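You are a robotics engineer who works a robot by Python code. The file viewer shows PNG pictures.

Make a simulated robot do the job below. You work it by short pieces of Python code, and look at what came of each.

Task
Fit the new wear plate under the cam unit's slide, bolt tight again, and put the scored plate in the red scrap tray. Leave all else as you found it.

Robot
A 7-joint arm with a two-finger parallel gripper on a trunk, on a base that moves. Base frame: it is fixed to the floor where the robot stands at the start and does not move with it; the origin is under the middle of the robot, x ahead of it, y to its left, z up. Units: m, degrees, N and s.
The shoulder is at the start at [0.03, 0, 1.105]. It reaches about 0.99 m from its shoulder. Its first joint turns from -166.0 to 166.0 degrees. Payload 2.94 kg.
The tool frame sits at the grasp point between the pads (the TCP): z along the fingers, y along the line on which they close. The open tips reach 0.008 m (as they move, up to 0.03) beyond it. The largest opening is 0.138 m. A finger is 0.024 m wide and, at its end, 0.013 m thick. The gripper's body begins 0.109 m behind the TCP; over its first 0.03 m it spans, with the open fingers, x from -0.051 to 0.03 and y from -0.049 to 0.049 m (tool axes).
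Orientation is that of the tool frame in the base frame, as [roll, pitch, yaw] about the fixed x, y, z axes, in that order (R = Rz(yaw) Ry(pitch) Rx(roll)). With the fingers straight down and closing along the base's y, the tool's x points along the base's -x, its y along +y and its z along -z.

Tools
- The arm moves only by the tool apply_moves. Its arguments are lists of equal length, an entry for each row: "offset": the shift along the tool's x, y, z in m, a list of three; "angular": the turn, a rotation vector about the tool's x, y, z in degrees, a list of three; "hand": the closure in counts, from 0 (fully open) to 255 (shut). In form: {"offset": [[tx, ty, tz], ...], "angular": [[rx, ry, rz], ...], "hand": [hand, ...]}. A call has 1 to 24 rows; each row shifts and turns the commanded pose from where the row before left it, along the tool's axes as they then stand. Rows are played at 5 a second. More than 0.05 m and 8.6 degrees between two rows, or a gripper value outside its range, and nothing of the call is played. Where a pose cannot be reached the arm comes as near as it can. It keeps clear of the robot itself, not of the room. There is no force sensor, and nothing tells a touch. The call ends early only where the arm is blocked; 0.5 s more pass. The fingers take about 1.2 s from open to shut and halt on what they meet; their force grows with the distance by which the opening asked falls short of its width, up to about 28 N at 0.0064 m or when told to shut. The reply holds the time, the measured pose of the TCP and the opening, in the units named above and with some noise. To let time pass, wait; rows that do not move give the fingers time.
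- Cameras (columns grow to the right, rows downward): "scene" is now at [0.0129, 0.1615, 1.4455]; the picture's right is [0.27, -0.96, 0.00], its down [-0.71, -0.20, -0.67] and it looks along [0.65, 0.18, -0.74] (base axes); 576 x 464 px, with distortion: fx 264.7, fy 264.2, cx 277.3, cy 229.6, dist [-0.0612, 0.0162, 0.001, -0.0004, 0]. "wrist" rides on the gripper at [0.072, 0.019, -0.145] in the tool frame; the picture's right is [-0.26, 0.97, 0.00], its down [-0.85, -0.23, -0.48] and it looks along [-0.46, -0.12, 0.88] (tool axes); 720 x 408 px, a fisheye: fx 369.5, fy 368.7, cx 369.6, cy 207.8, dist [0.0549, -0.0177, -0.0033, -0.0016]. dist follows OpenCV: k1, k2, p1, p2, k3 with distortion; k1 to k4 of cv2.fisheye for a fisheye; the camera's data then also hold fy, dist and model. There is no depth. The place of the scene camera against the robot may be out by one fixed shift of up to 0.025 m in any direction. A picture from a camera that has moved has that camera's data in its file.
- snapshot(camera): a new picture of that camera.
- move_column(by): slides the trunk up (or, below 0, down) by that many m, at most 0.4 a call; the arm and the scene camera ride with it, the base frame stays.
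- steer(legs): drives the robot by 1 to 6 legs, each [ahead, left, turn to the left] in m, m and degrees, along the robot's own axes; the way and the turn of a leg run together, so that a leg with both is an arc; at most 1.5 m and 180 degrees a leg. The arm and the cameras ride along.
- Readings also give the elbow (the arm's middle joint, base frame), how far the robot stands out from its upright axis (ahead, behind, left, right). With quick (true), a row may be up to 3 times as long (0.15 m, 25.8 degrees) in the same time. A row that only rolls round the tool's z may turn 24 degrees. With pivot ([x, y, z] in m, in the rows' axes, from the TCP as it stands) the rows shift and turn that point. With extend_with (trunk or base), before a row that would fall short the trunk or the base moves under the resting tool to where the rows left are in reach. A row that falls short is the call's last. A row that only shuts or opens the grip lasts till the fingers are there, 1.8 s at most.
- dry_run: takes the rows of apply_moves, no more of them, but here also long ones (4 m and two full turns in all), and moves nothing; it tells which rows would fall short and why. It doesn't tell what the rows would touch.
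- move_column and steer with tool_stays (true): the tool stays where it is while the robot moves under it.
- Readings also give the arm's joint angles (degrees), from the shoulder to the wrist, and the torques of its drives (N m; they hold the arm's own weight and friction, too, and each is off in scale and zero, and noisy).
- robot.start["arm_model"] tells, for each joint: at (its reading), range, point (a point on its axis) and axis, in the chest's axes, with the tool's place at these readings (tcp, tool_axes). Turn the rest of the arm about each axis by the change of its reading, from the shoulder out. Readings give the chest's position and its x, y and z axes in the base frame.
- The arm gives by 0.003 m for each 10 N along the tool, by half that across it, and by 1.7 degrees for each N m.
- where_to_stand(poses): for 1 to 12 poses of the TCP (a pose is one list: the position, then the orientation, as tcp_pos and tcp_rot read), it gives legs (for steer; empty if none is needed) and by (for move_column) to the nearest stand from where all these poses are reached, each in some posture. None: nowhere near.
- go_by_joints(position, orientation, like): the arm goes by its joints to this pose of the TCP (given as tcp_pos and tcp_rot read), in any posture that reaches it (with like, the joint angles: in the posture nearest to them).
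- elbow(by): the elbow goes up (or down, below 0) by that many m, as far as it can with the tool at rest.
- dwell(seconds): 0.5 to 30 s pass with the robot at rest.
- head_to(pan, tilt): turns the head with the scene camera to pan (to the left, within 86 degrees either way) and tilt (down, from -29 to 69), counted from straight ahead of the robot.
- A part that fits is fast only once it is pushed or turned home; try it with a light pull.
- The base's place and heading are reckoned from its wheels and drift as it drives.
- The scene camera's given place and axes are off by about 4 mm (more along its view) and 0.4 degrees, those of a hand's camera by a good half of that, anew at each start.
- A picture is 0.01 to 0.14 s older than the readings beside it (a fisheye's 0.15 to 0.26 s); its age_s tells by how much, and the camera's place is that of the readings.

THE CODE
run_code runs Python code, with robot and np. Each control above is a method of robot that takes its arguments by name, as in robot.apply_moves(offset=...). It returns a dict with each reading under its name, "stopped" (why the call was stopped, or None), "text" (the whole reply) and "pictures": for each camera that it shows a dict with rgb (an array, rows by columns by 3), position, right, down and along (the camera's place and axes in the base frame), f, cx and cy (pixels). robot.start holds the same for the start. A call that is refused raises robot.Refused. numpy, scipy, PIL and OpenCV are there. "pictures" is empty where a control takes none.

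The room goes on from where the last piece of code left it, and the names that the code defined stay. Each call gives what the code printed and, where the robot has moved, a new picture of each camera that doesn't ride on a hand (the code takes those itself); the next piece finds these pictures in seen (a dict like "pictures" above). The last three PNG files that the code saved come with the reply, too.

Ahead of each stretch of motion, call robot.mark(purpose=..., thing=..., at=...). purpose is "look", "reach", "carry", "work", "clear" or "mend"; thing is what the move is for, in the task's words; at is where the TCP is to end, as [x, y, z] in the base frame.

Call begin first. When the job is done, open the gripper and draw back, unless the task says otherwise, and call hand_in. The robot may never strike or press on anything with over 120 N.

Request:
begin()

```text
The code runs in /workdir/runs/start0.
time: 0.0
tcp_pos: [0.4329, -0.0006, 1.0388]
tcp_rot: [180.0, 0.0, 180.0]
width: 0.1379
joint angles: [-1.6, 7.8, -1.9, 112.3, 0.3, 59.9, -0.5]
joint torques: [0.45, -11.56, -0.31, -7.18, 0.05, 0.06, 0.03]
elbow: [0.1111, -0.001, 1.4543]
trunk travel left (down, up): [-0.325, 0.129]
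robot x, y, heading: [-0.0004, -0.0029, -0.0]
stands out: [0.483, 0.283, 0.283, 0.283]
chest position: [-0.0003, -0.0007, 1.1052]
chest axes: [[1.0, 0.0, 0.0], [0.0, 1.0, 0.0], [0.0, 0.0, 1.0]]
head pan, tilt: [16.0, 47.7]
at 0 s; pictures: scene
```

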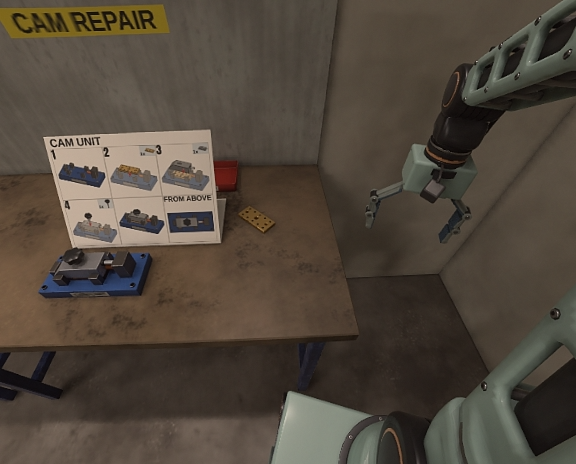

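```python
from PIL import Image
import cv2
print(robot.start.keys())
for k,v in robot.start.items():
    if k not in('pictures','text'): print(k,v)
p=robot.start['pictures']['scene']
print({k:v for k,v in p.items() if k!='rgb'})
im=Image.fromarray(p['rgb'])
im.crop((30,110,300,310)).resize((1350,1000),Image.LANCZOS).save('a.png')
print(dir(robot))
```

```text
dict_keys(['stopped', 'text', 'time', 'tcp_pos', 'tcp_rot', 'width', 'joint angles', 'joint torques', 'elbow', 'trunk travel left (down, up)', 'robot x, y, heading', 'stands out', 'chest position', 'chest axes', 'head pan, tilt', 'pictures', 'arm_model'])
stopped None
time 0.0
tcp_pos [0.4329, -0.0006, 1.0388]
tcp_rot [180.0, 0.0, 180.0]
width 0.1379
joint angles [-1.6, 7.8, -1.9, 112.3, 0.3, 59.9, -0.5]
joint torques [0.45, -11.56, -0.31, -7.18, 0.05, 0.06, 0.03]
elbow [0.1111, -0.001, 1.4543]
trunk travel left (down, up) [-0.325, 0.129]
robot x, y, heading [-0.0004, -0.0029, -0.0]
stands out [0.483, 0.283, 0.283, 0.283]
chest position [-0.0003, -0.0007, 1.1052]
chest axes [[1.0, 0.0, 0.0], [0.0, 1.0, 0.0], [0.0, 0.0, 1.0]]
head pan, tilt [16.0, 47.7]
arm_model {'at': [-1.61, 7.78, -1.94, 112.34, 0.3, 59.89, -0.47], 'range': [[-164.0, 164.0], [-84.0, 118.0], [-147.0, 147.0], [2.0, 147.0], [-164.0, 164.0], [-115.0, 115.0], [-172.0, 172.0]], 'point': [[0.03, 0.0, -0.14], [0.03, 0.0, 0.0], [0.0446, 0.0004, 0.107], [0.1126, 0.0012, 0.3521], [0.2266, 0.0004, 0.3254], [0.4325, -0.0012, 0.206], [0.4325, -0.0012, 0.136]], 'axis': [[0.0, 0.0, -1.0], [-0.028, 0.9996, 0.0], [0.1353, 0.0038, 0.9908], [0.0054, 1.0, -0.0046], [0.865, -0.007, -0.5018], [0.0081, 1.0, 0.0], [-0.0001, 0.0, -1.0]], 'slides': [False, False, False, False, False, False, False], 'tcp': [0.4325, -0.0012, -0.066], 'tool_axes': [[-1.0, -0.0001, 0.0001], [-0.0001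, 1.0, 0.0], [-0.0001, 0.0, -1.0]]}
{'position': array([0.0129, 0.1615, 1.4455]), 'right': array([ 0.2749, -0.9615,  0.    ]), 'down': array([-0.7114, -0.2034, -0.6727]), 'along': array([ 0.6468,  0.1849, -0.7399]), 'f': 264.7, 'cx': 277.3, 'cy': 229.6, 'fy': 264.2, 'dist': array([-0.0612,  0.0162,  0.001 , -0.0004,  0.    ]), 'model': 'radial', 'age_s': 0.037}
['Refused', '__class__', '__delattr__', '__dict__', '__dir__', '__doc__', '__eq__', '__firstlineno__', '__format__', '__ge__', '__getattr__', '__getattribute__', '__getstate__', '__gt__', '__hash__', '__init__', '__init_subclass__', '__le__', '__lt__', '__module__', '__ne__', '__new__', '__reduce__', '__reduce_ex__', '__repr__', '__setattr__', '__sizeof__', '__static_attributes__', '__str__', '__subclasshook__', '__weakref__', '_answer', '_n', 'start']
at 0 s; pictures: a.png
```

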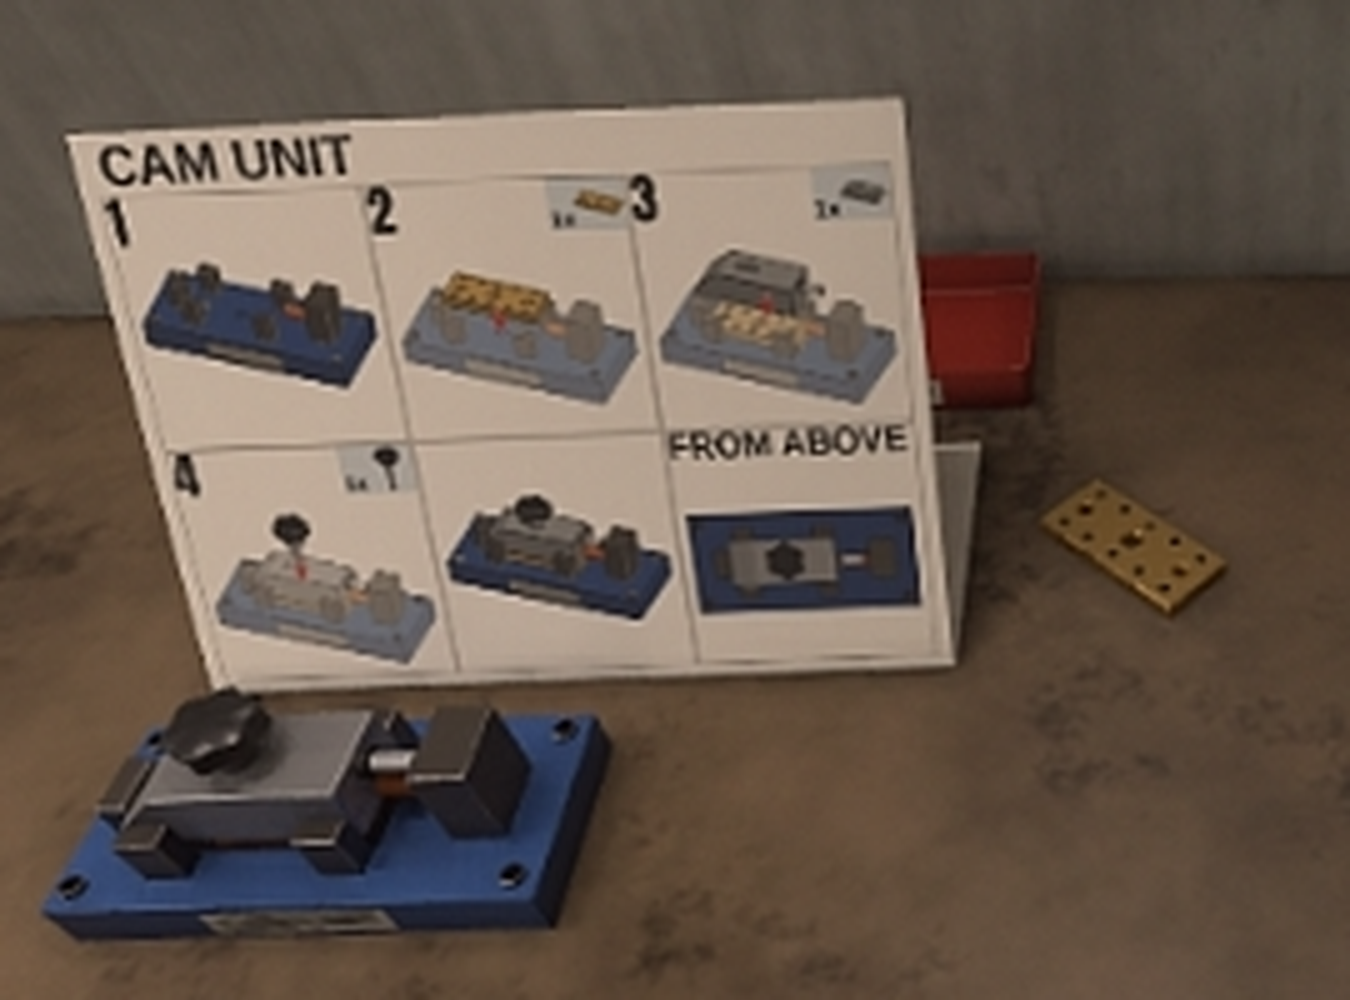

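```python
from scipy.spatial.transform import Rotation as Rot
def Kof(p): return np.array([[p['f'],0,p['cx']],[0,p.get('fy',p['f']),p['cy']],[0,0,1.]])
def Rof(p): return np.array([p['right'],p['down'],p['along']],float).T
def ray(p,uv):
    uv=np.array(uv,float).reshape(-1,1,2)
    if p.get('model')=='radial': n=cv2.undistortPoints(uv,Kof(p),np.array(p['dist'],float))
    else: n=cv2.fisheye.undistortPoints(uv,Kof(p),np.array(p['dist'],float))
    n=n.reshape(-1,2); d=np.c_[n,np.ones(len(n))]@Rof(p).T
    return d/np.linalg.norm(d,axis=1)[:,None]
def onz(p,uv,z):
    d=ray(p,uv); o=np.array(p['position'])
    return o+d*((z-o[2])/d[:,2])[:,None]
def proj(p,X):
    X=np.array(X,float).reshape(-1,3); c=(X-np.array(p['position']))@Rof(p)
    if p.get('model')=='radial': uv,_=cv2.projectPoints(c.reshape(-1,1,3),np.zeros(3),np.zeros(3),Kof(p),np.array(p['dist'],float))
    else: uv,_=cv2.fisheye.projectPoints(c.reshape(-1,1,3),np.zeros(3),np.zeros(3),Kof(p),np.array(p['dist'],float))
    return uv.reshape(-1,2)
def tri(obs):
    A=np.zeros((3,3));b=np.zeros(3)
    for p,uv in obs:
        d=ray(p,uv)[0];M=np.eye(3)-np.outer(d,d);A+=M;b+=M@np.array(p['position'])
    X=np.linalg.solve(A,b)
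    return X,[np.round(proj(p,X)[0]-uv,1) for p,uv in obs]
def crop(p,box,s,name,grid=False,gain=1.0):
    im=Image.fromarray(np.clip(p['rgb'].astype(float)*gain,0,255).astype(np.uint8)).crop(box); im=im.resize((int(im.width*s),int(im.height*s)),Image.BICUBIC)
    if grid:
        from PIL import ImageDraw
        d=ImageDraw.Draw(im)
        for x in range((box[0]//grid+1)*grid,box[2],grid):
            X=(x+.5-box[0])*s; d.line([X,0,X,8],fill=(0,255,0)); d.text((X+2,8),str(x),fill=(0,255,0))
            for y in range((box[1]//grid+1)*grid,box[3],grid):
                Y=(y+.5-box[1])*s; d.ellipse([X-1,Y-1,X+1,Y+1],fill=(0,255,0))
        for y in range((box[1]//grid+1)*grid,box[3],grid):
            Y=(y+.5-box[1])*s; d.line([0,Y,8,Y],fill=(0,255,0)); d.text((10,Y-4),str(y),fill=(0,255,0))
    im.save(name)
np.set_printoptions(precision=4,suppress=True)
S0=p
for z in (0.7,0.75,0.8,0.85,0.9):
    print(z, onz(S0,[(0,347),(357,337),(318,165),(0,176),(39,293),(140,295),(152,254),(257,218),(230,190)],z)[:,:2].round(3).tolist())
print(onz(S0,[(303,390),(440,274),(346,279)],0))
w=robot.snapshot(camera='wrist'); 
W0=w['pictures']['wrist']; Image.fromarray(W0['rgb']).save('w.png')
print({k:v for k,v in W0.items() if k!='rgb'})
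```

```text
0.7 [[0.02, 0.976], [0.334, 0.02], [1.135, 0.273], [0.635, 1.777], [0.186, 1.013], [0.277, 0.687], [0.43, 0.744], [0.702, 0.442], [0.835, 0.614]]
0.75 [[0.02, 0.922], [0.312, 0.03], [1.059, 0.266], [0.593, 1.668], [0.175, 0.956], [0.26, 0.652], [0.402, 0.705], [0.656, 0.424], [0.78, 0.584]]
0.8 [[0.019, 0.867], [0.291, 0.039], [0.984, 0.258], [0.551, 1.56], [0.163, 0.899], [0.242, 0.617], [0.374, 0.666], [0.61, 0.405], [0.725, 0.554]]
0.85 [[0.019, 0.812], [0.269, 0.049], [0.909, 0.251], [0.51, 1.452], [0.151, 0.842], [0.224, 0.582], [0.346, 0.627], [0.564, 0.386], [0.67, 0.523]]
0.9 [[0.018, 0.758], [0.248, 0.058], [0.834, 0.243], [0.468, 1.343], [0.14, 0.785], [0.206, 0.546], [0.318, 0.588], [0.517, 0.367], [0.615, 0.493]]
[[ 0.3047  0.1158  0.    ]
 [ 1.1921 -0.6079  0.    ]
 [ 0.9887 -0.0127  0.    ]]
{'position': array([0.3611, 0.0173, 1.1842]), 'right': array([0.2627, 0.9649, 0.0005]), 'down': array([ 0.8486, -0.2313,  0.4758]), 'along': array([ 0.4593, -0.1246, -0.8795]), 'f': 369.5, 'cx': 369.6, 'cy': 207.8, 'fy': 368.7, 'dist': array([ 0.0549, -0.0177, -0.0033, -0.0016]), 'model': 'fisheye', 'age_s': 0.183}
at 0 s; pictures: w.png
```

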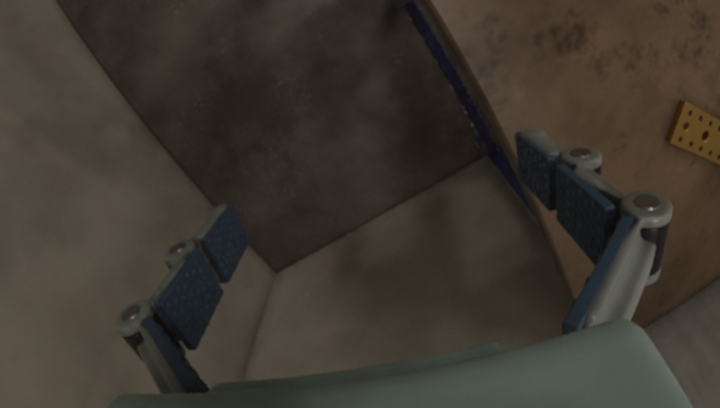

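```python
crop(W0,(640,80,720,190),8,'a.png',grid=10,gain=1.5)
crop(S0,(225,195,290,245),14,'b.png',grid=10,gain=1.5)
for a in [(238,214),(249.4,206),(275.4,222.4),(264,231.6)]:
    for b in [(683,100),(669,142)]:
        print(a,b,tri([(S0,a),(W0,b)]))
robot.mark(purpose='look',thing='cam unit',at=[0.433,0,1.039])
r=robot.head_to(pan=62,tilt=45)
print(r['text'])
```

```text
(238, 214) (683, 100) (array([0.5394, 0.4265, 0.8229]), [array([ 5.1, 12.6]), array([25.1, 19.7])])
(238, 214) (669, 142) (array([0.6465, 0.4877, 0.7173]), [array([2.8, 8.5]), array([14.3, 13.2])])
(249.4, 206) (683, 100) (array([0.5173, 0.3717, 0.8853]), [array([ 6.4, 15.2]), array([33.1, 25.1])])
(249.4, 206) (669, 142) (array([0.604 , 0.4151, 0.8056]), [array([ 4.1, 11.4]), array([21.4, 18.6])])
(275.4, 222.4) (683, 100) (array([0.4807, 0.2966, 0.9177]), [array([1.4, 5.3]), array([11., 11.])])
(275.4, 222.4) (669, 142) (array([0.5395, 0.317 , 0.8662]), [array([0.3, 1.7]), array([3. , 3.6])])
(264, 231.6) (683, 100) (array([0.494 , 0.338 , 0.8658]), [array([0.5, 2. ]), array([3.8, 4. ])])
(264, 231.6) (669, 142) (array([0.5624, 0.3648, 0.8025]), [array([-0.2, -1.9]), array([-2.8, -3.8])])
time: 1.5
tcp_pos: [0.4329, -0.0006, 1.0388]
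tcp_rot: [180.0, 0.0, 180.0]
width: 0.1379
joint angles: [-1.6, 7.8, -1.9, 112.3, 0.3, 59.9, -0.5]
joint torques: [0.32, -12.04, -0.2, -7.12, 0.05, 0.04, 0.04]
elbow: [0.1111, -0.001, 1.4543]
trunk travel left (down, up): [-0.325, 0.129]
robot x, y, heading: [-0.0004, -0.0029, -0.0]
stands out: [0.483, 0.283, 0.297, 0.283]
chest position: [-0.0003, -0.0007, 1.1052]
chest axes: [[1.0, 0.0, 0.0], [0.0, 1.0, 0.0], [0.0, 0.0, 1.0]]
head pan, tilt: [62.0, 45.0]
at 2 s; pictures: scene, a.png, b.png
```

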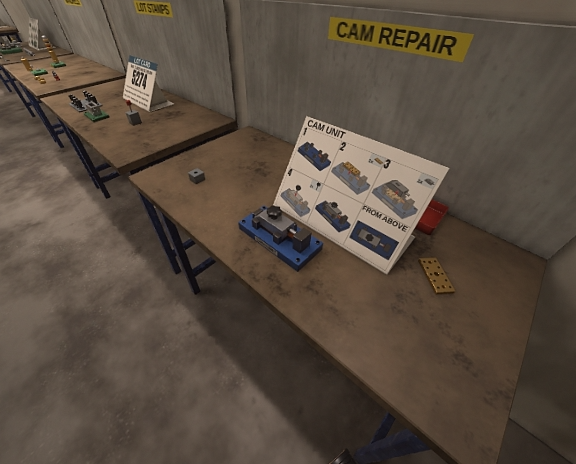

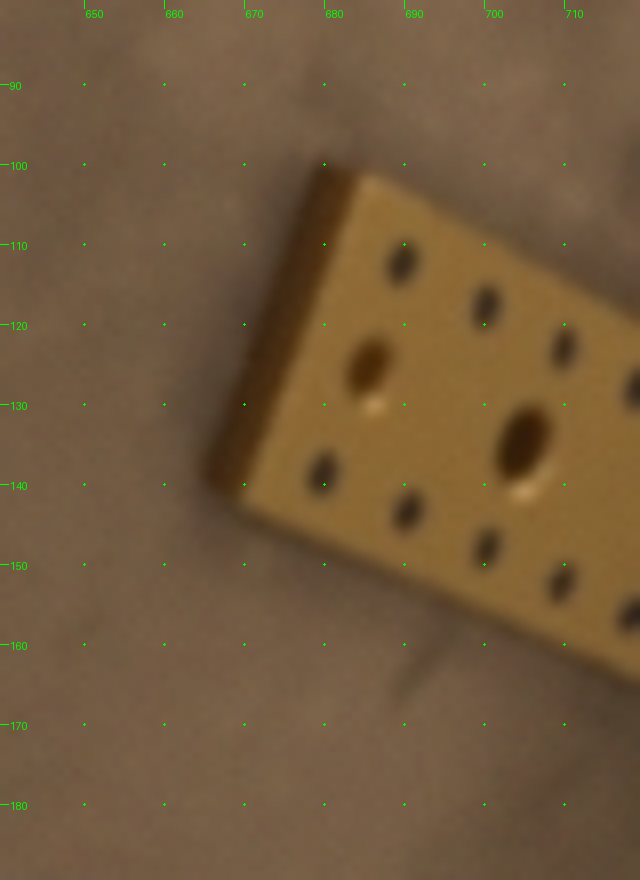

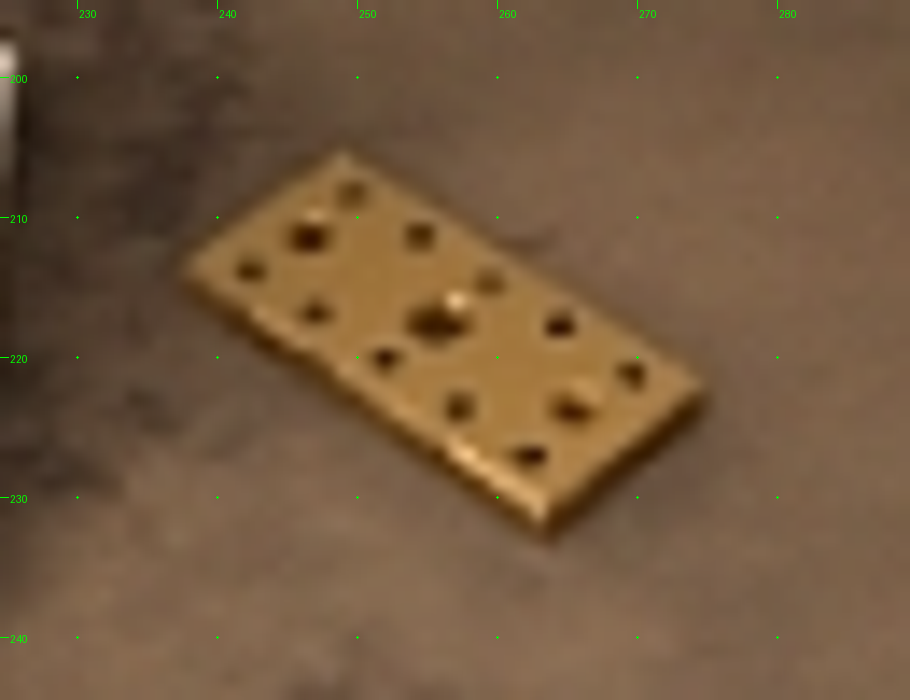

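```python
S1=seen['scene']
print({k:v for k,v in S1.items() if k!='rgb'})
crop(S1,(225,105,465,305),5.5,'a.png',grid=20,gain=1.3)
crop(S1,(170,155,225,200),16,'b.png',grid=10,gain=1.5)
print(tri([(S0,(255.7,217.2)),(W0,(704.8,135.5))]))
print(tri([(S0,(265.2,223.6)),(W0,(685.6,125.8))]))
print(tri([(S0,(274.7,222.2)),(W0,(669.8,142))]))
print(tri([(S0,(263.3,231.2)),(W0,(684.5,101))]))
z=0.85
print(onz(S1,[(129,177),(240,126),(545,260),(196,178),(238,232),(297,270),(323,246),(437,276),(390,274),(272,204),(433,232)],z))
print(onz(S1,[(196,293),(177,272)],0))
```

```text
{'position': array([-0.0332,  0.2231,  1.4502]), 'right': array([ 0.8832, -0.4691,  0.    ]), 'down': array([-0.3318, -0.6247, -0.7068]), 'along': array([ 0.3315,  0.6242, -0.7074]), 'f': 264.7, 'cx': 277.3, 'cy': 229.6, 'fy': 264.2, 'dist': array([-0.0612,  0.0162,  0.001 , -0.0004,  0.    ]), 'model': 'radial', 'age_s': 0.039}
(array([0.5439, 0.3815, 0.8653]), [array([0.3, 1.9]), array([3.1, 4. ])])
(array([0.5257, 0.3447, 0.8656]), [array([0.4, 2. ]), array([3.5, 4.1])])
(array([0.5405, 0.3195, 0.8651]), [array([0.3, 1.8]), array([3.1, 3.7])])
(array([0.4955, 0.3407, 0.8654]), [array([0.4, 2. ]), array([3.6, 3.9])])
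[[-0.146   1.3091  0.85  ]
 [ 0.4409  1.5426  0.85  ]
 [ 0.9002  0.261   0.85  ]
 [ 0.0972  1.166   0.85  ]
 [ 0.1326  0.8018  0.85  ]
 [ 0.2218  0.5863  0.85  ]
 [ 0.3372  0.6259  0.85  ]
 [ 0.555   0.3832  0.85  ]
 [ 0.4426  0.4521  0.85  ]
 [ 0.2919  0.8753  0.85  ]
 [ 0.6892  0.5064  0.85  ]]
[[-0.0699  1.2441  0.    ]
 [-0.1391  1.4628  0.    ]]
at 2 s; pictures: a.png, b.png
```

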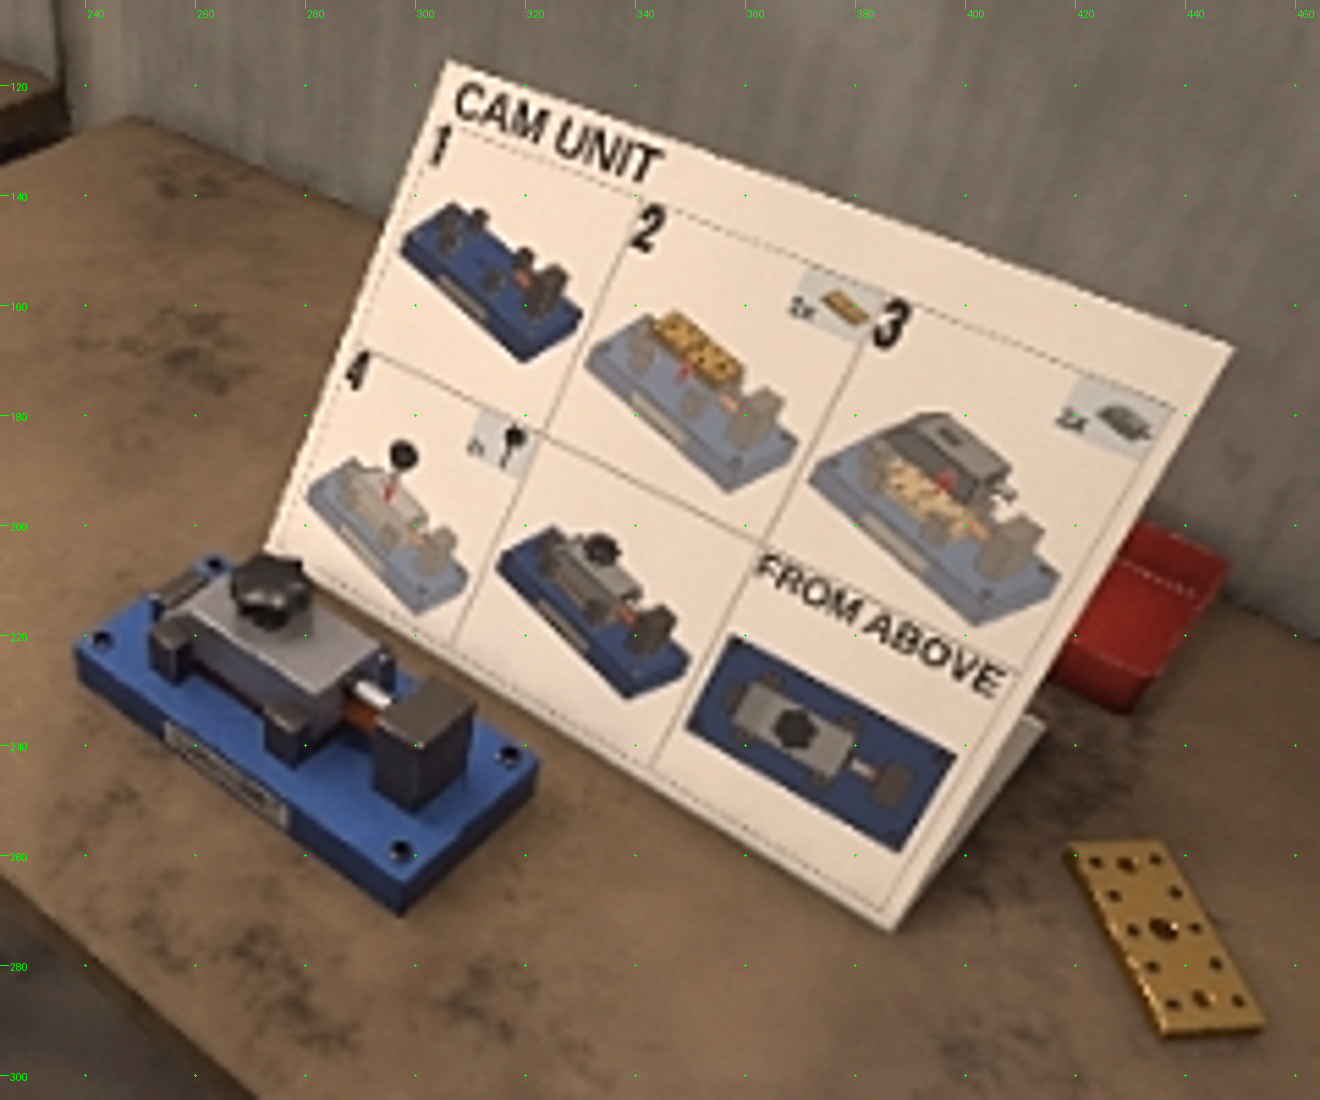

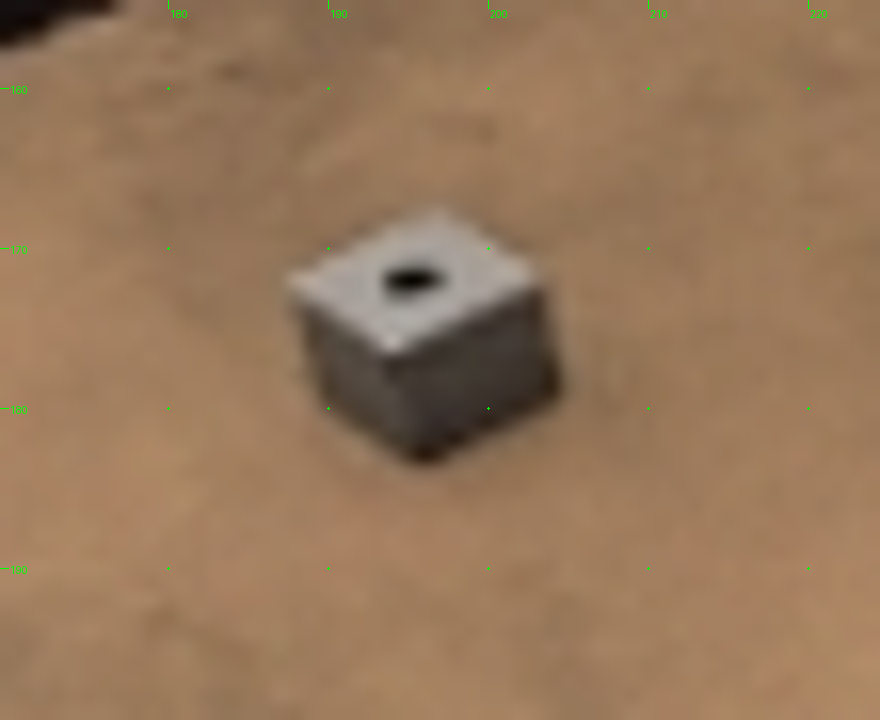

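```python
crop(S0,(195,120,255,255),8,'a.png',grid=10,gain=1.6)
crop(S1,(380,155,460,285),8,'b.png',grid=10,gain=1.6)
nB=np.array([np.cos(np.radians(18.2)),np.sin(np.radians(18.2)),0]); tB=np.array([-nB[1],nB[0],0])
def uvz(X):
    X=np.array(X).reshape(-1,3); return np.c_[X@nB,X@tB,X[:,2]]
print('sheet TR',tri([(S0,(211,129)),(S1,(448.6,167.5))]))
print('sheet TL',tri([(S0,(43,136.5)),(S1,(305.5,115))]))
print('sheet BR',tri([(S0,(221,243)),(S1,(386.5,273.5))]))
print('bench BR',tri([(S0,(318,165)),(S1,(545,260))]))
print(uvz(onz(S0,[(221,243),(72,248),(226,198.5),(236,191.5)],0.855)))
for z in (1.05,1.1,1.15): print(uvz(onz(S0,[(211,129),(43,136.5)],z)), uvz(onz(S1,[(448.6,167.5),(305.5,115)],z)))
```

```text
sheet TR (array([0.6392, 0.5346, 1.091 ]), [array([0.1, 0.4]), array([ 0.2, -0.4])])
sheet TL (array([0.4843, 0.9894, 1.092 ]), [array([0. , 0.1]), array([ 0. , -0.1])])
sheet BR (array([0.4688, 0.475 , 0.8065]), [array([-0. , -0.1]), array([-0. ,  0.1])])
bench BR (array([1.0916, 0.2689, 0.7278]), [array([0. , 0.2]), array([ 0.1, -0.2])])
[[0.5532 0.2929 0.855 ]
 [0.5505 0.7311 0.855 ]
 [0.7486 0.2964 0.855 ]
 [0.7843 0.265  0.855 ]]
[[0.8594 0.3272 1.05  ]
 [0.8537 0.8651 1.05  ]] [[0.8551 0.3177 1.05  ]
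 [0.8543 0.8547 1.05  ]]
[[0.7587 0.3047 1.1   ]
 [0.7537 0.7746 1.1   ]] [[0.753  0.3058 1.1   ]
 [0.7523 0.7757 1.1   ]]
[[0.658  0.2822 1.15  ]
 [0.6537 0.6841 1.15  ]] [[0.651  0.2938 1.15  ]
 [0.6504 0.6967 1.15  ]]
at 2 s; pictures: a.png, b.png
```

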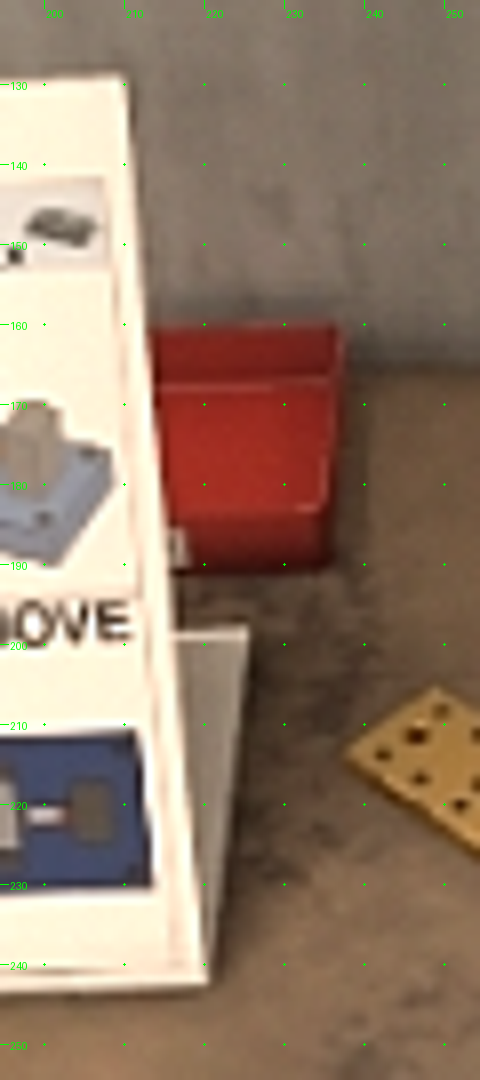

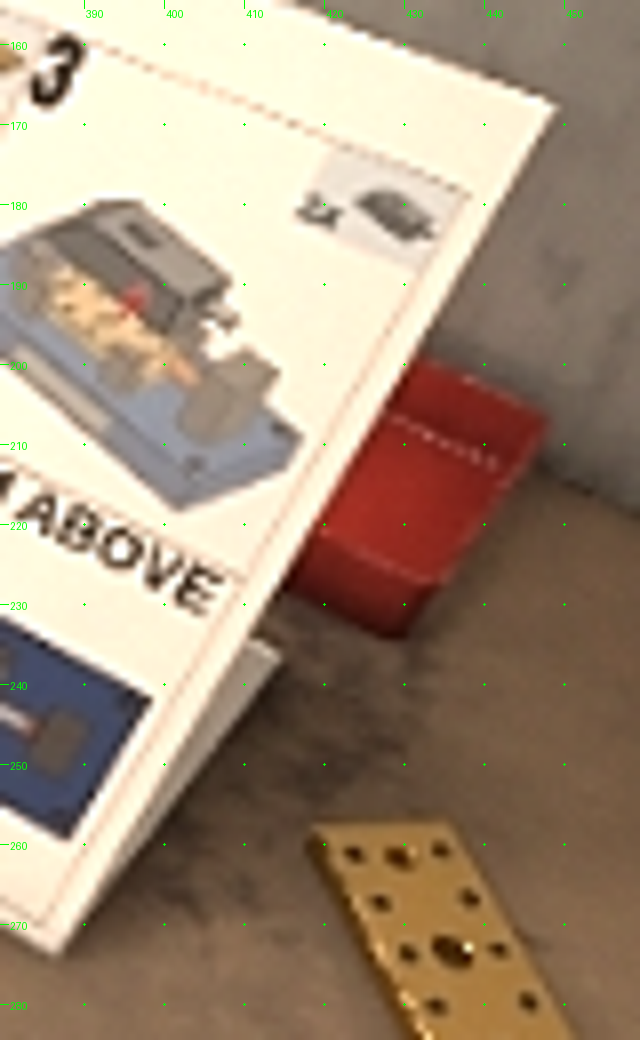

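```python
robot.mark(purpose='look',thing='room for the base at the bench',at=[0.433,0,1.039])
r=robot.head_to(pan=25,tilt=69)
S2=r['pictures']['scene'] if r['pictures'] else robot.snapshot(camera='scene')['pictures']['scene']
print({k:v for k,v in S2.items() if k!='rgb'})
crop(S2,(150,180,576,464),3,'a.png',grid=20,gain=1.5)
```

```text
{'position': array([-0.0207,  0.1627,  1.4155]), 'right': array([ 0.4228, -0.9062,  0.    ]), 'down': array([-0.8443, -0.3939, -0.3632]), 'along': array([ 0.3292,  0.1536, -0.9317]), 'f': 264.7, 'cx': 277.3, 'cy': 229.6, 'fy': 264.2, 'dist': array([-0.0612,  0.0162,  0.001 , -0.0004,  0.    ]), 'model': 'radial', 'age_s': 0.031}
at 3 s; pictures: scene, a.png
```

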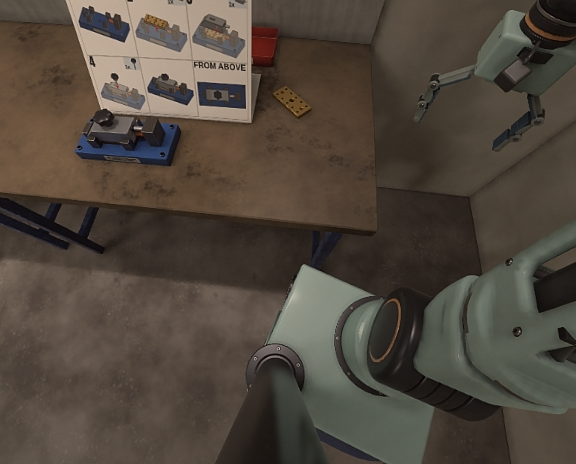

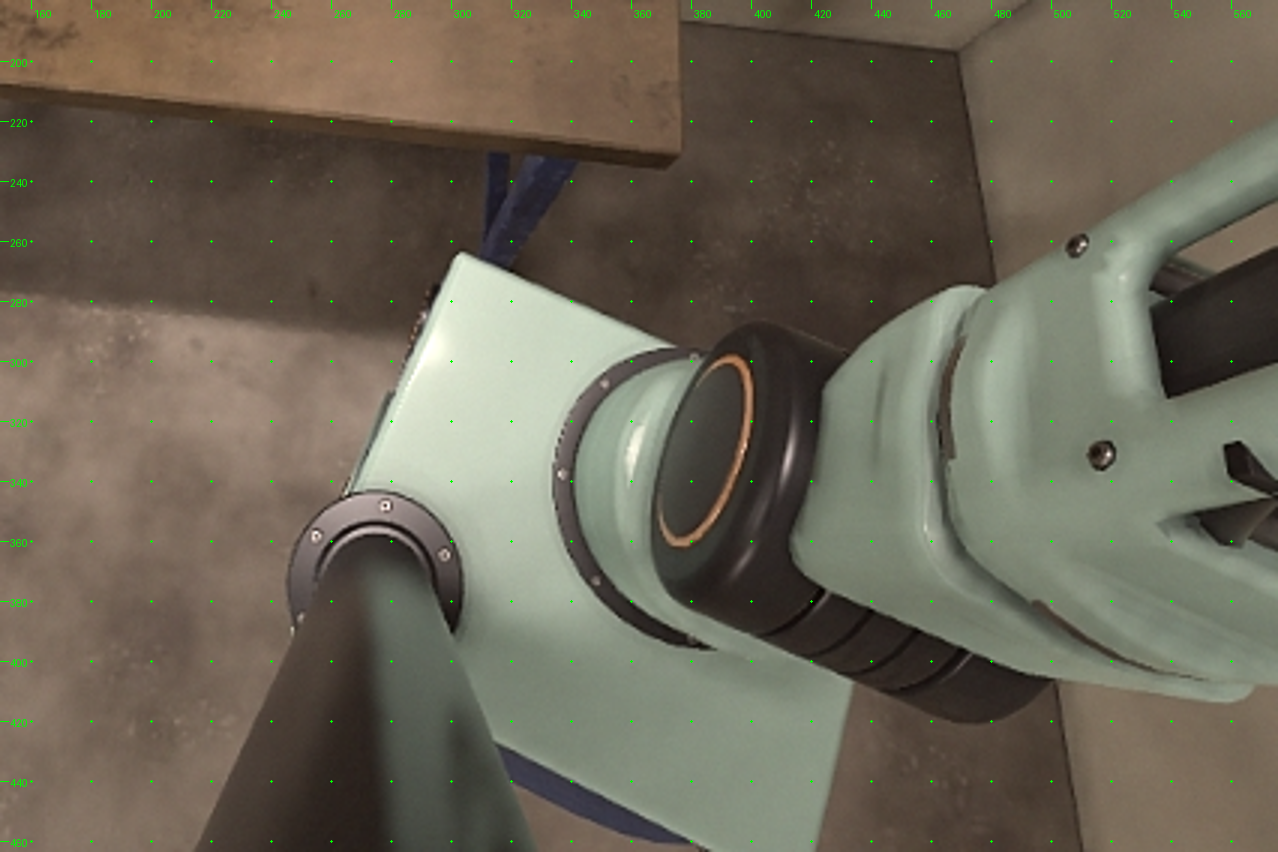

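```python
print(tri([(S0,(288,391)),(S2,(302.5,263.5))]))
for z in (0.9,0.965): print(z,onz(S2,[(302.5,263.5),(372,294),(266,343),(315,427),(434,407),(422,462),(275,372),(334,335),(380,395)],z))
print(onz(S2,[(340,450),(375,460)],0.25))
print('bench',uvz(onz(S2,[(376,230),(150,207),(0,193),(372,43),(200,37)],0.855)))
print('floor',uvz(onz(S2,[(469,197),(378,187),(510,460),(103,251),(68,247)],0.)))
print(tri([(S0,(357,335)),(S2,(376,230))]))
```

```text
(array([0.1076, 0.1702, 0.9345]), [array([-0.4, -0.1]), array([0.3, 0.1])])
0.9 [[ 0.1168  0.1714  0.9   ]
 [ 0.1178  0.0258  0.9   ]
 [-0.0467  0.1731  0.9   ]
 [-0.1307  0.0423  0.9   ]
 [-0.0206 -0.1333  0.9   ]
 [-0.105  -0.1347  0.9   ]
 [-0.083   0.138   0.9   ]
 [ 0.0177  0.0663  0.9   ]
 [-0.0408 -0.0418  0.9   ]]
0.965 [[ 0.0995  0.1703  0.965 ]
 [ 0.1003  0.043   0.965 ]
 [-0.0434  0.1718  0.965 ]
 [-0.1168  0.0575  0.965 ]
 [-0.0206 -0.096   0.965 ]
 [-0.0943 -0.0972  0.965 ]
 [-0.0751  0.1411  0.965 ]
 [ 0.0128  0.0784  0.965 ]
 [-0.0383 -0.016   0.965 ]]
[[-0.2991 -0.2215  0.25  ]
 [-0.2755 -0.3495  0.25  ]]
bench [[ 0.2741 -0.0377  0.855 ]
 [ 0.2699  0.4953  0.855 ]
 [ 0.2648  0.8976  0.855 ]
 [ 0.9434 -0.045   0.855 ]
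 [ 0.9046  0.525   0.855 ]]
floor [[ 0.9388 -0.9341  0.    ]
 [ 0.9353 -0.3595  0.    ]
 [-0.3956 -0.9391  0.    ]
 [ 0.3319  1.1969  0.    ]
 [ 0.3293  1.4154  0.    ]]
(array([0.2678, 0.0515, 0.8633]), [array([0., 0.]), array([-0., -0.])])
at 3 s; pictures: none, as the robot has not moved
```

```python
def show(r):
    for k in ['stopped','time','tcp_pos','tcp_rot','width','joint angles','joint torques','elbow','robot x, y, heading','chest position','trunk travel left (down, up)']:
        print(k,r.get(k))
robot.mark(purpose='reach',thing='cam unit',at=[0.34,0.6,1.039])
r=robot.steer(legs=[[-0.04,0.19,18.2],[0.075,0.265,0]])
show(r)
robot.mark(purpose='look',thing='cam unit and bench edge',at=r['tcp_pos'])
r=robot.head_to(pan=0,tilt=60)
S3=r['pictures']['scene']
W1=robot.snapshot(camera='wrist')['pictures']['wrist']
Image.fromarray(W1['rgb']).resize((1440,816),Image.BICUBIC).save('w.png')
crop(S3,(0,0,576,464),2.4,'a.png',grid=20,gain=1.3)
```

```text
stopped None
time 7.8
tcp_pos [0.3319, 0.5869, 1.0382]
tcp_rot [-180.0, 0.0, -161.8]
width 0.1379
joint angles [-1.6, 7.8, -1.9, 112.3, 0.3, 59.9, -0.5]
joint torques [0.62, -12.22, -0.2, -6.94, 0.13, -0.08, 0.03]
elbow [0.0263, 0.4917, 1.4595]
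robot x, y, heading [-0.0833, 0.4521, 18.1]
chest position [-0.0789, 0.453, 1.1062]
trunk travel left (down, up) [-0.325, 0.129]
Traceback (most recent call last):
  File "code8", line 10, in <module>
    S3=r['pictures']['scene']
       ~~~~~~~~~~~~~^^^^^^^^^
KeyError: 'scene'
at 9 s; pictures: scene
```

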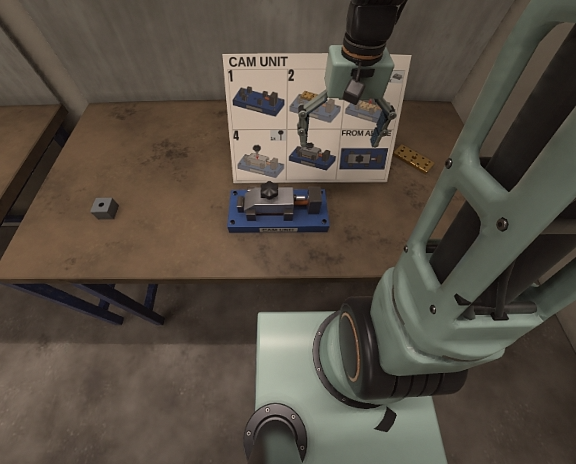

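```python
def snap(c): return robot.snapshot(camera=c)['pictures'][c]
S3=snap('scene'); W1=snap('wrist')
Image.fromarray(np.clip(W1['rgb']*1.3,0,255).astype(np.uint8)).resize((1440,816),Image.BICUBIC).save('w.png')
crop(S3,(215,170,345,245),10,'a.png',grid=10,gain=1.4)
crop(S3,(215,45,425,195),6.5,'b.png',gain=1.1)
print(S3['position'],W1['position'])
print('edge',uvz(onz(S3,[(5,278),(200,278),(380,277)],0.855)))
print('chest',uvz(onz(S3,[(258,312),(330,312)],0.94)))
X,e=tri([(S1,(195.2,172)),(S3,(101.5,204.5))]);print('block',uvz(X),e)
X,e=tri([(S0,(211,129)),(S3,(411,54))]);print('sheet',uvz(X),e)
X,e=tri([(S0,(43,136.5)),(S3,(222.5,53.5))]);print('sheet',uvz(X),e)
X,e=tri([(S0,(221,243)),(S3,(388,182))]);print('sheet bot',uvz(X),e)
X,e=tri([(S0,(255.7,217.2)),(S3,(413,158.5))]);print('plate',uvz(X),e)
```

```text
[-0.1217  0.5817  1.4266] [0.258  0.584  1.1843]
edge [[0.2659 1.2329 0.855 ]
 [0.2696 0.7656 0.855 ]
 [0.2709 0.3559 0.855 ]]
chest [[0.175  0.6253 0.94  ]
 [0.1745 0.495  0.94  ]]
block [[0.4269 1.0099 0.9225]] [array([ 0.1, -0.1]), array([0. , 0.3])]
sheet [[0.6927 0.2901 1.1315]] [array([0.1, 0.5]), array([ 0.1, -0.6])]
sheet [[0.6807 0.7091 1.1349]] [array([0.2, 0.6]), array([-0.1, -0.7])]
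sheet bot [[0.5354 0.2879 0.8752]] [array([0. , 0.3]), array([ 0. , -0.3])]
plate [[0.6285 0.1925 0.8763]] [array([0.1, 1.1]), array([ 0.1, -1.2])]
at 9 s; pictures: w.png, a.png, b.png
```

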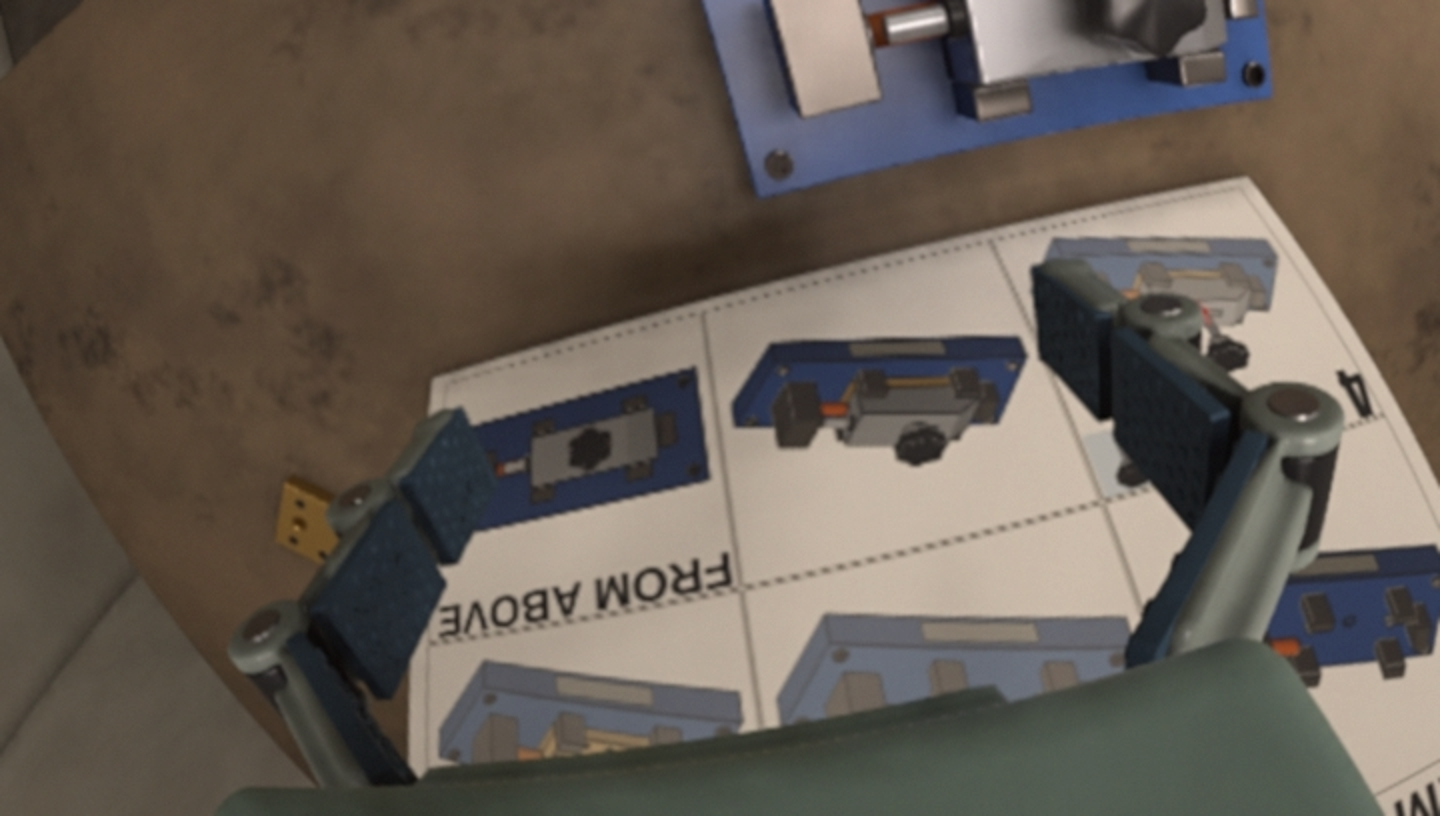

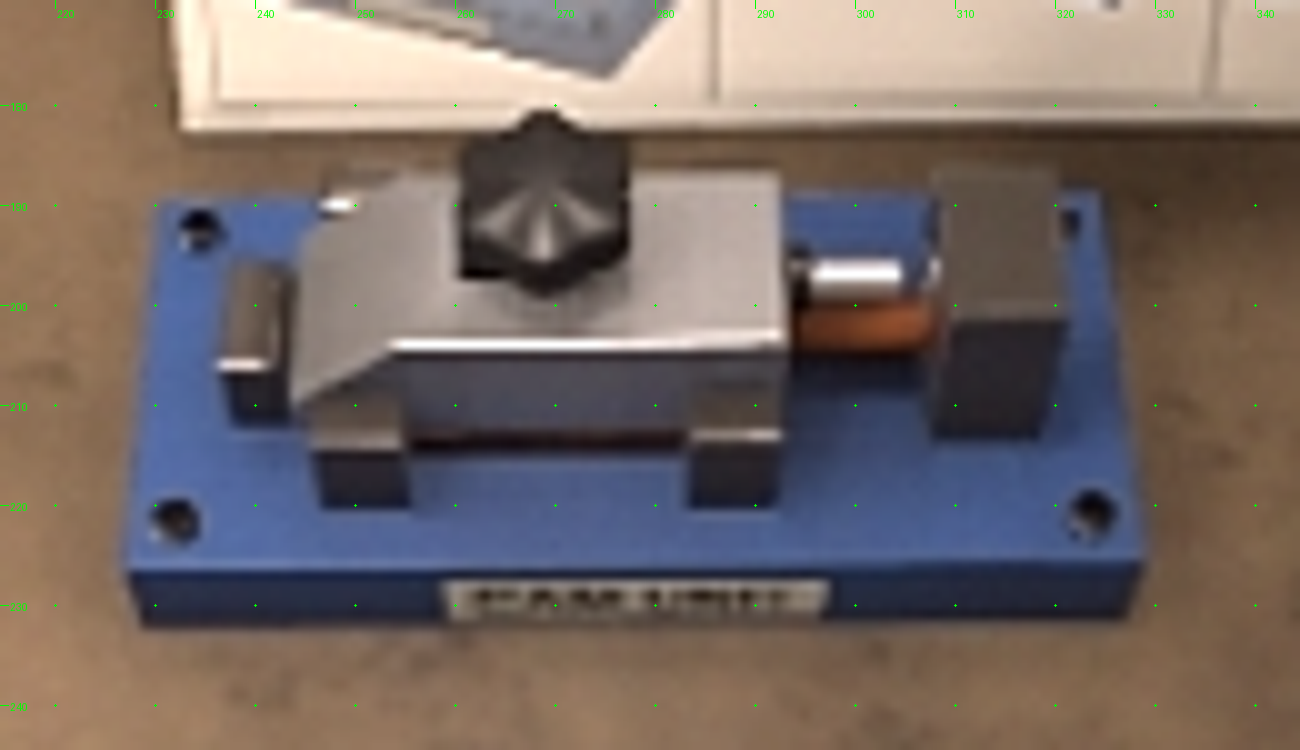

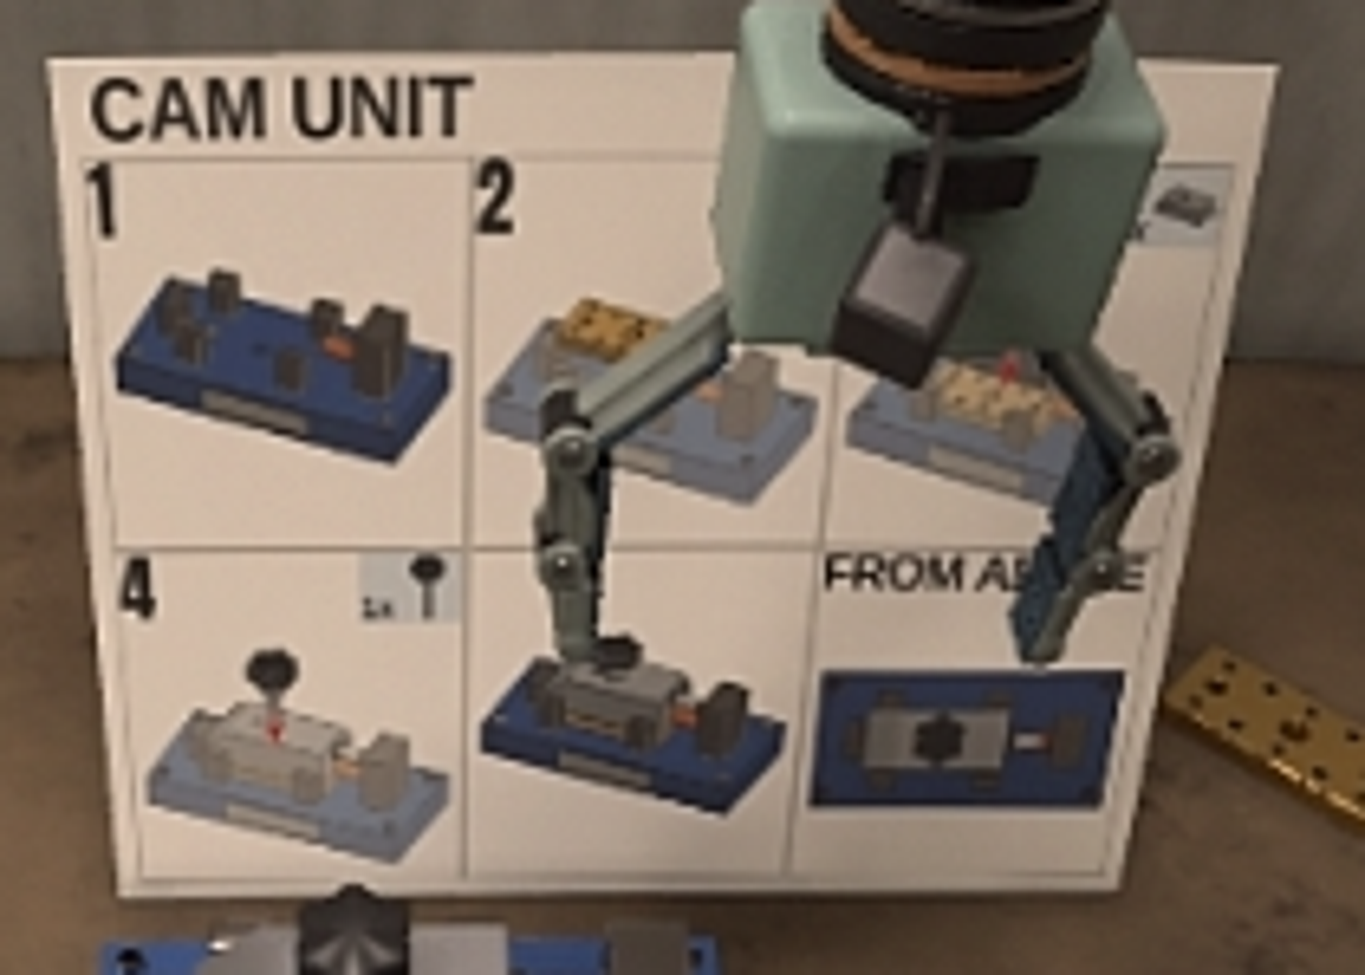

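```python
for a,b in [((234.3,192.3),(626.7,37)),((228.0+2.3,189.4),(635.5,48.7)),((324.6,188.3),(378.5,98)),((232.7,182.5),(624,88.5)),((388,182),(216,189.5))]:
    X,e=tri([(S3,a),(W1,b)]);print(uvz(X),e)
robot.mark(purpose='reach',thing='bolt of the cam unit',at=[0.332,0.587,1.038])
r=robot.move_column(by=0.115,tool_stays=True); show(r)
r=robot.steer(legs=[[0.058,-0.035,0]],tool_stays=True); show(r)
```

```text
[[0.4791 0.6955 0.8934]] [array([1.3, 1.5]), array([4.7, 3. ])]
[[0.4914 0.7075 0.8897]] [array([1.2, 1.5]), array([4.5, 3. ])]
[[0.4843 0.4689 0.9075]] [array([1.2, 0.3]), array([4. , 0.2])]
[[0.5347 0.7087 0.8656]] [array([1.1, 1.4]), array([3.9, 2.8])]
[[0.5285 0.2932 0.8812]] [array([-0.6,  0.2]), array([-1.4,  0.8])]
stopped None
time 11.4
tcp_pos [0.3328, 0.5871, 1.0387]
tcp_rot [-180.0, 0.0, -161.8]
width 0.1379
joint angles [-1.2, 18.1, -1.5, 120.3, 0.7, 41.7, -0.8]
joint torques [0.4, -13.87, -0.01, -5.75, 0.06, 0.12, 0.1]
elbow [0.0871, 0.5098, 1.5477]
robot x, y, heading [-0.0833, 0.4524, 18.1]
chest position [-0.0788, 0.4532, 1.2174]
trunk travel left (down, up) [-0.44, 0.014]
stopped None
time 13.5
tcp_pos [0.3303, 0.5878, 1.0377]
tcp_rot [180.0, 0.0, -161.8]
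width 0.1379
joint angles [-5.7, 11.0, -0.1, 130.7, 0.0, 38.2, 5.6]
joint torques [0.65, -10.48, -0.43, -5.96, 0.04, 0.07, 0.03]
elbow [0.1085, 0.4911, 1.565]
robot x, y, heading [-0.0141, 0.4387, 18.3]
chest position [-0.0153, 0.4391, 1.2172]
trunk travel left (down, up) [-0.438, 0.016]
at 14 s; pictures: scene
```

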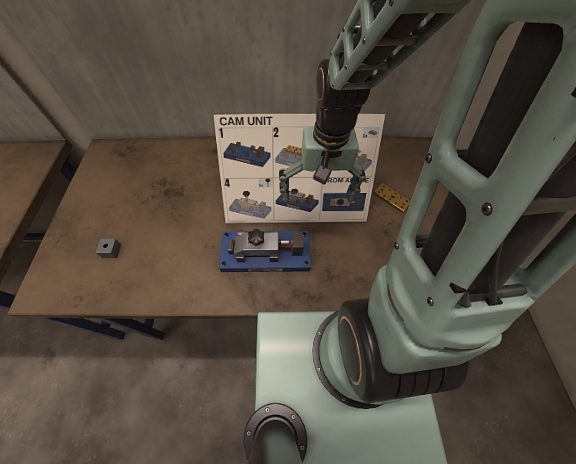

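```python
RB=np.array([nB,tB,[0,0,1]]).T
def B(u,v,z): return RB@np.array([u,v,z],float)
def Rt(psi): return Rot.from_euler('z',18.2+psi,degrees=True)*Rot.from_euler('y',180,degrees=True)
class St: pass
st=St(); st.p=np.array(r['tcp_pos']); st.R=Rot.from_euler('xyz',r['tcp_rot'],degrees=True); st.h=0; st.r=r
def meas(r): return np.array(r['tcp_pos']),Rot.from_euler('xyz',r['tcp_rot'],degrees=True)
def psi_of(R):
    y=R.as_matrix()[:,1]; return (np.degrees(np.arctan2(y[1],y[0]))-90-18.2+180)%360-180
def rep(r):
    p,R=meas(r)
    print('t',r['time'],'uvz',uvz(p)[0],'psi %.2f'%psi_of(R),'err mm',np.round(RB.T@(p-st.p)*1000,1),'rot',np.round(np.degrees(RB.T@(R*st.R.inv()).as_rotvec()),2),'w',r['width'],'stop',r['stopped'])
    print('   q',r['joint angles'],'tau',r['joint torques'])
def plan(wps,step=0.04,astep=8.4,p0=None,R0=None,h0=None):
    p=st.p.copy() if p0 is None else p0; R=st.R if R0 is None else R0; h=st.h if h0 is None else h0
    rows=[]
    for wp in wps:
        P=np.array(wp['p']) if 'p' in wp else p; Rn=wp.get('R',R); hn=wp.get('h',h)
        rv=(R.inv()*Rn).as_rotvec()
        if 'roll' in wp: rv=np.radians([0,0,wp['roll']])
        n=wp.get('n') or int(max(1,np.ceil(np.linalg.norm(P-p)/wp.get('step',step)-1e-6),np.ceil(np.degrees(np.linalg.norm(rv))/wp.get('astep',astep)-1e-6)))
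        p1,R1=p,R
        for i in range(1,n+1):
            pi=p+(P-p)*i/n; Ri=R*Rot.from_rotvec(rv*i/n)
            rows.append((R1.inv().apply(pi-p1),np.degrees((R1.inv()*Ri).as_rotvec()),int(round(h+(hn-h)*i/n)) if wp.get('ramp',True) else hn,pi,Ri))
            p1,R1=pi,Ri
        p,R,h=p1,R1,hn
    return rows
def args(c): return dict(offset=[np.round(x[0],6).tolist() for x in c],angular=[np.round(x[1],5).tolist() for x in c],hand=[x[2] for x in c])
def go(wps,quiet=False,**k):
    rows=plan(wps)
    for i in range(0,len(rows),24):
        c=rows[i:i+24]
        r=robot.apply_moves(**args(c),**k)
        st.p,st.R,st.h,st.r=c[-1][3],c[-1][4],c[-1][2],r
        if r['stopped']:
            print('STOPPED',r['text']); rep(r); st.p,st.R=meas(r); raise RuntimeError('stopped')
    if not quiet: rep(r)
    return r
def dry(wps): 
    rows=plan(wps); return robot.dry_run(**args(rows))
PICS={}
def wsnap(name,save=True,gain=1.3):
    r=robot.snapshot(camera='wrist'); p=r['pictures']['wrist']; p['tcp']=r.get('tcp_pos'); p['rot']=r.get('tcp_rot'); PICS[name]=p
    if save: crop(p,(0,0,720,408),2,name+'.png',grid=40,gain=gain)
    return p
S4=snap('scene')
X,e=tri([(S3,(268.8,189)),(S1,(273.5,211.5)),(S0,(74,255))]);print('knob',uvz(X),e)
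print(uvz(st.p),psi_of(st.R))
robot.mark(purpose='reach',thing='bolt of the cam unit',at=B(0.435,0.61,1.0).tolist())
r=go([dict(p=B(0.445,0.585,1.04),R=Rt(-45))])
print(r['text'])
wsnap('w1')
```

```text
knob [[0.4342 0.6095 0.9669]] [array([-0.3,  0.4]), array([2., 0.]), array([-2.1,  1. ])]
[[0.4974 0.4552 1.0377]] 0.0
t 15.2 uvz [0.4451 0.5815 1.041 ] psi -45.10 err mm [ 0.1 -3.5  1. ] rot [-0.14  0.14 -0.1 ] w 0.1379 stop None
   q [-27.1, 9.3, 2.0, 132.6, -0.6, 38.2, 74.7] tau [0.71, -10.32, 0.36, -5.25, 0.11, -0.08, 0.06]
time: 15.2
tcp_pos: [0.2412, 0.6914, 1.041]
tcp_rot: [-179.8, 0.0, 153.1]
width: 0.1379
joint angles: [-27.1, 9.3, 2.0, 132.6, -0.6, 38.2, 74.7]
joint torques: [0.71, -10.32, 0.36, -5.25, 0.11, -0.08, 0.06]
elbow: [0.0756, 0.5162, 1.5688]
joints allow a turn about the tool's z of: [100.0, -310.0]
trunk travel left (down, up): [-0.438, 0.016]
robot x, y, heading: [-0.014, 0.4386, 18.3]
stands out: [0.393, 0.283, 0.283, 0.283]
chest position: [-0.0148, 0.439, 1.2172]
chest axes: [[0.9497, 0.3131, -0.0001], [-0.3131, 0.9497, 0.0], [0.0001, 0.0, 1.0]]
head pan, tilt: [-0.1, 60.0]
at 15 s; pictures: scene, w1.png
```

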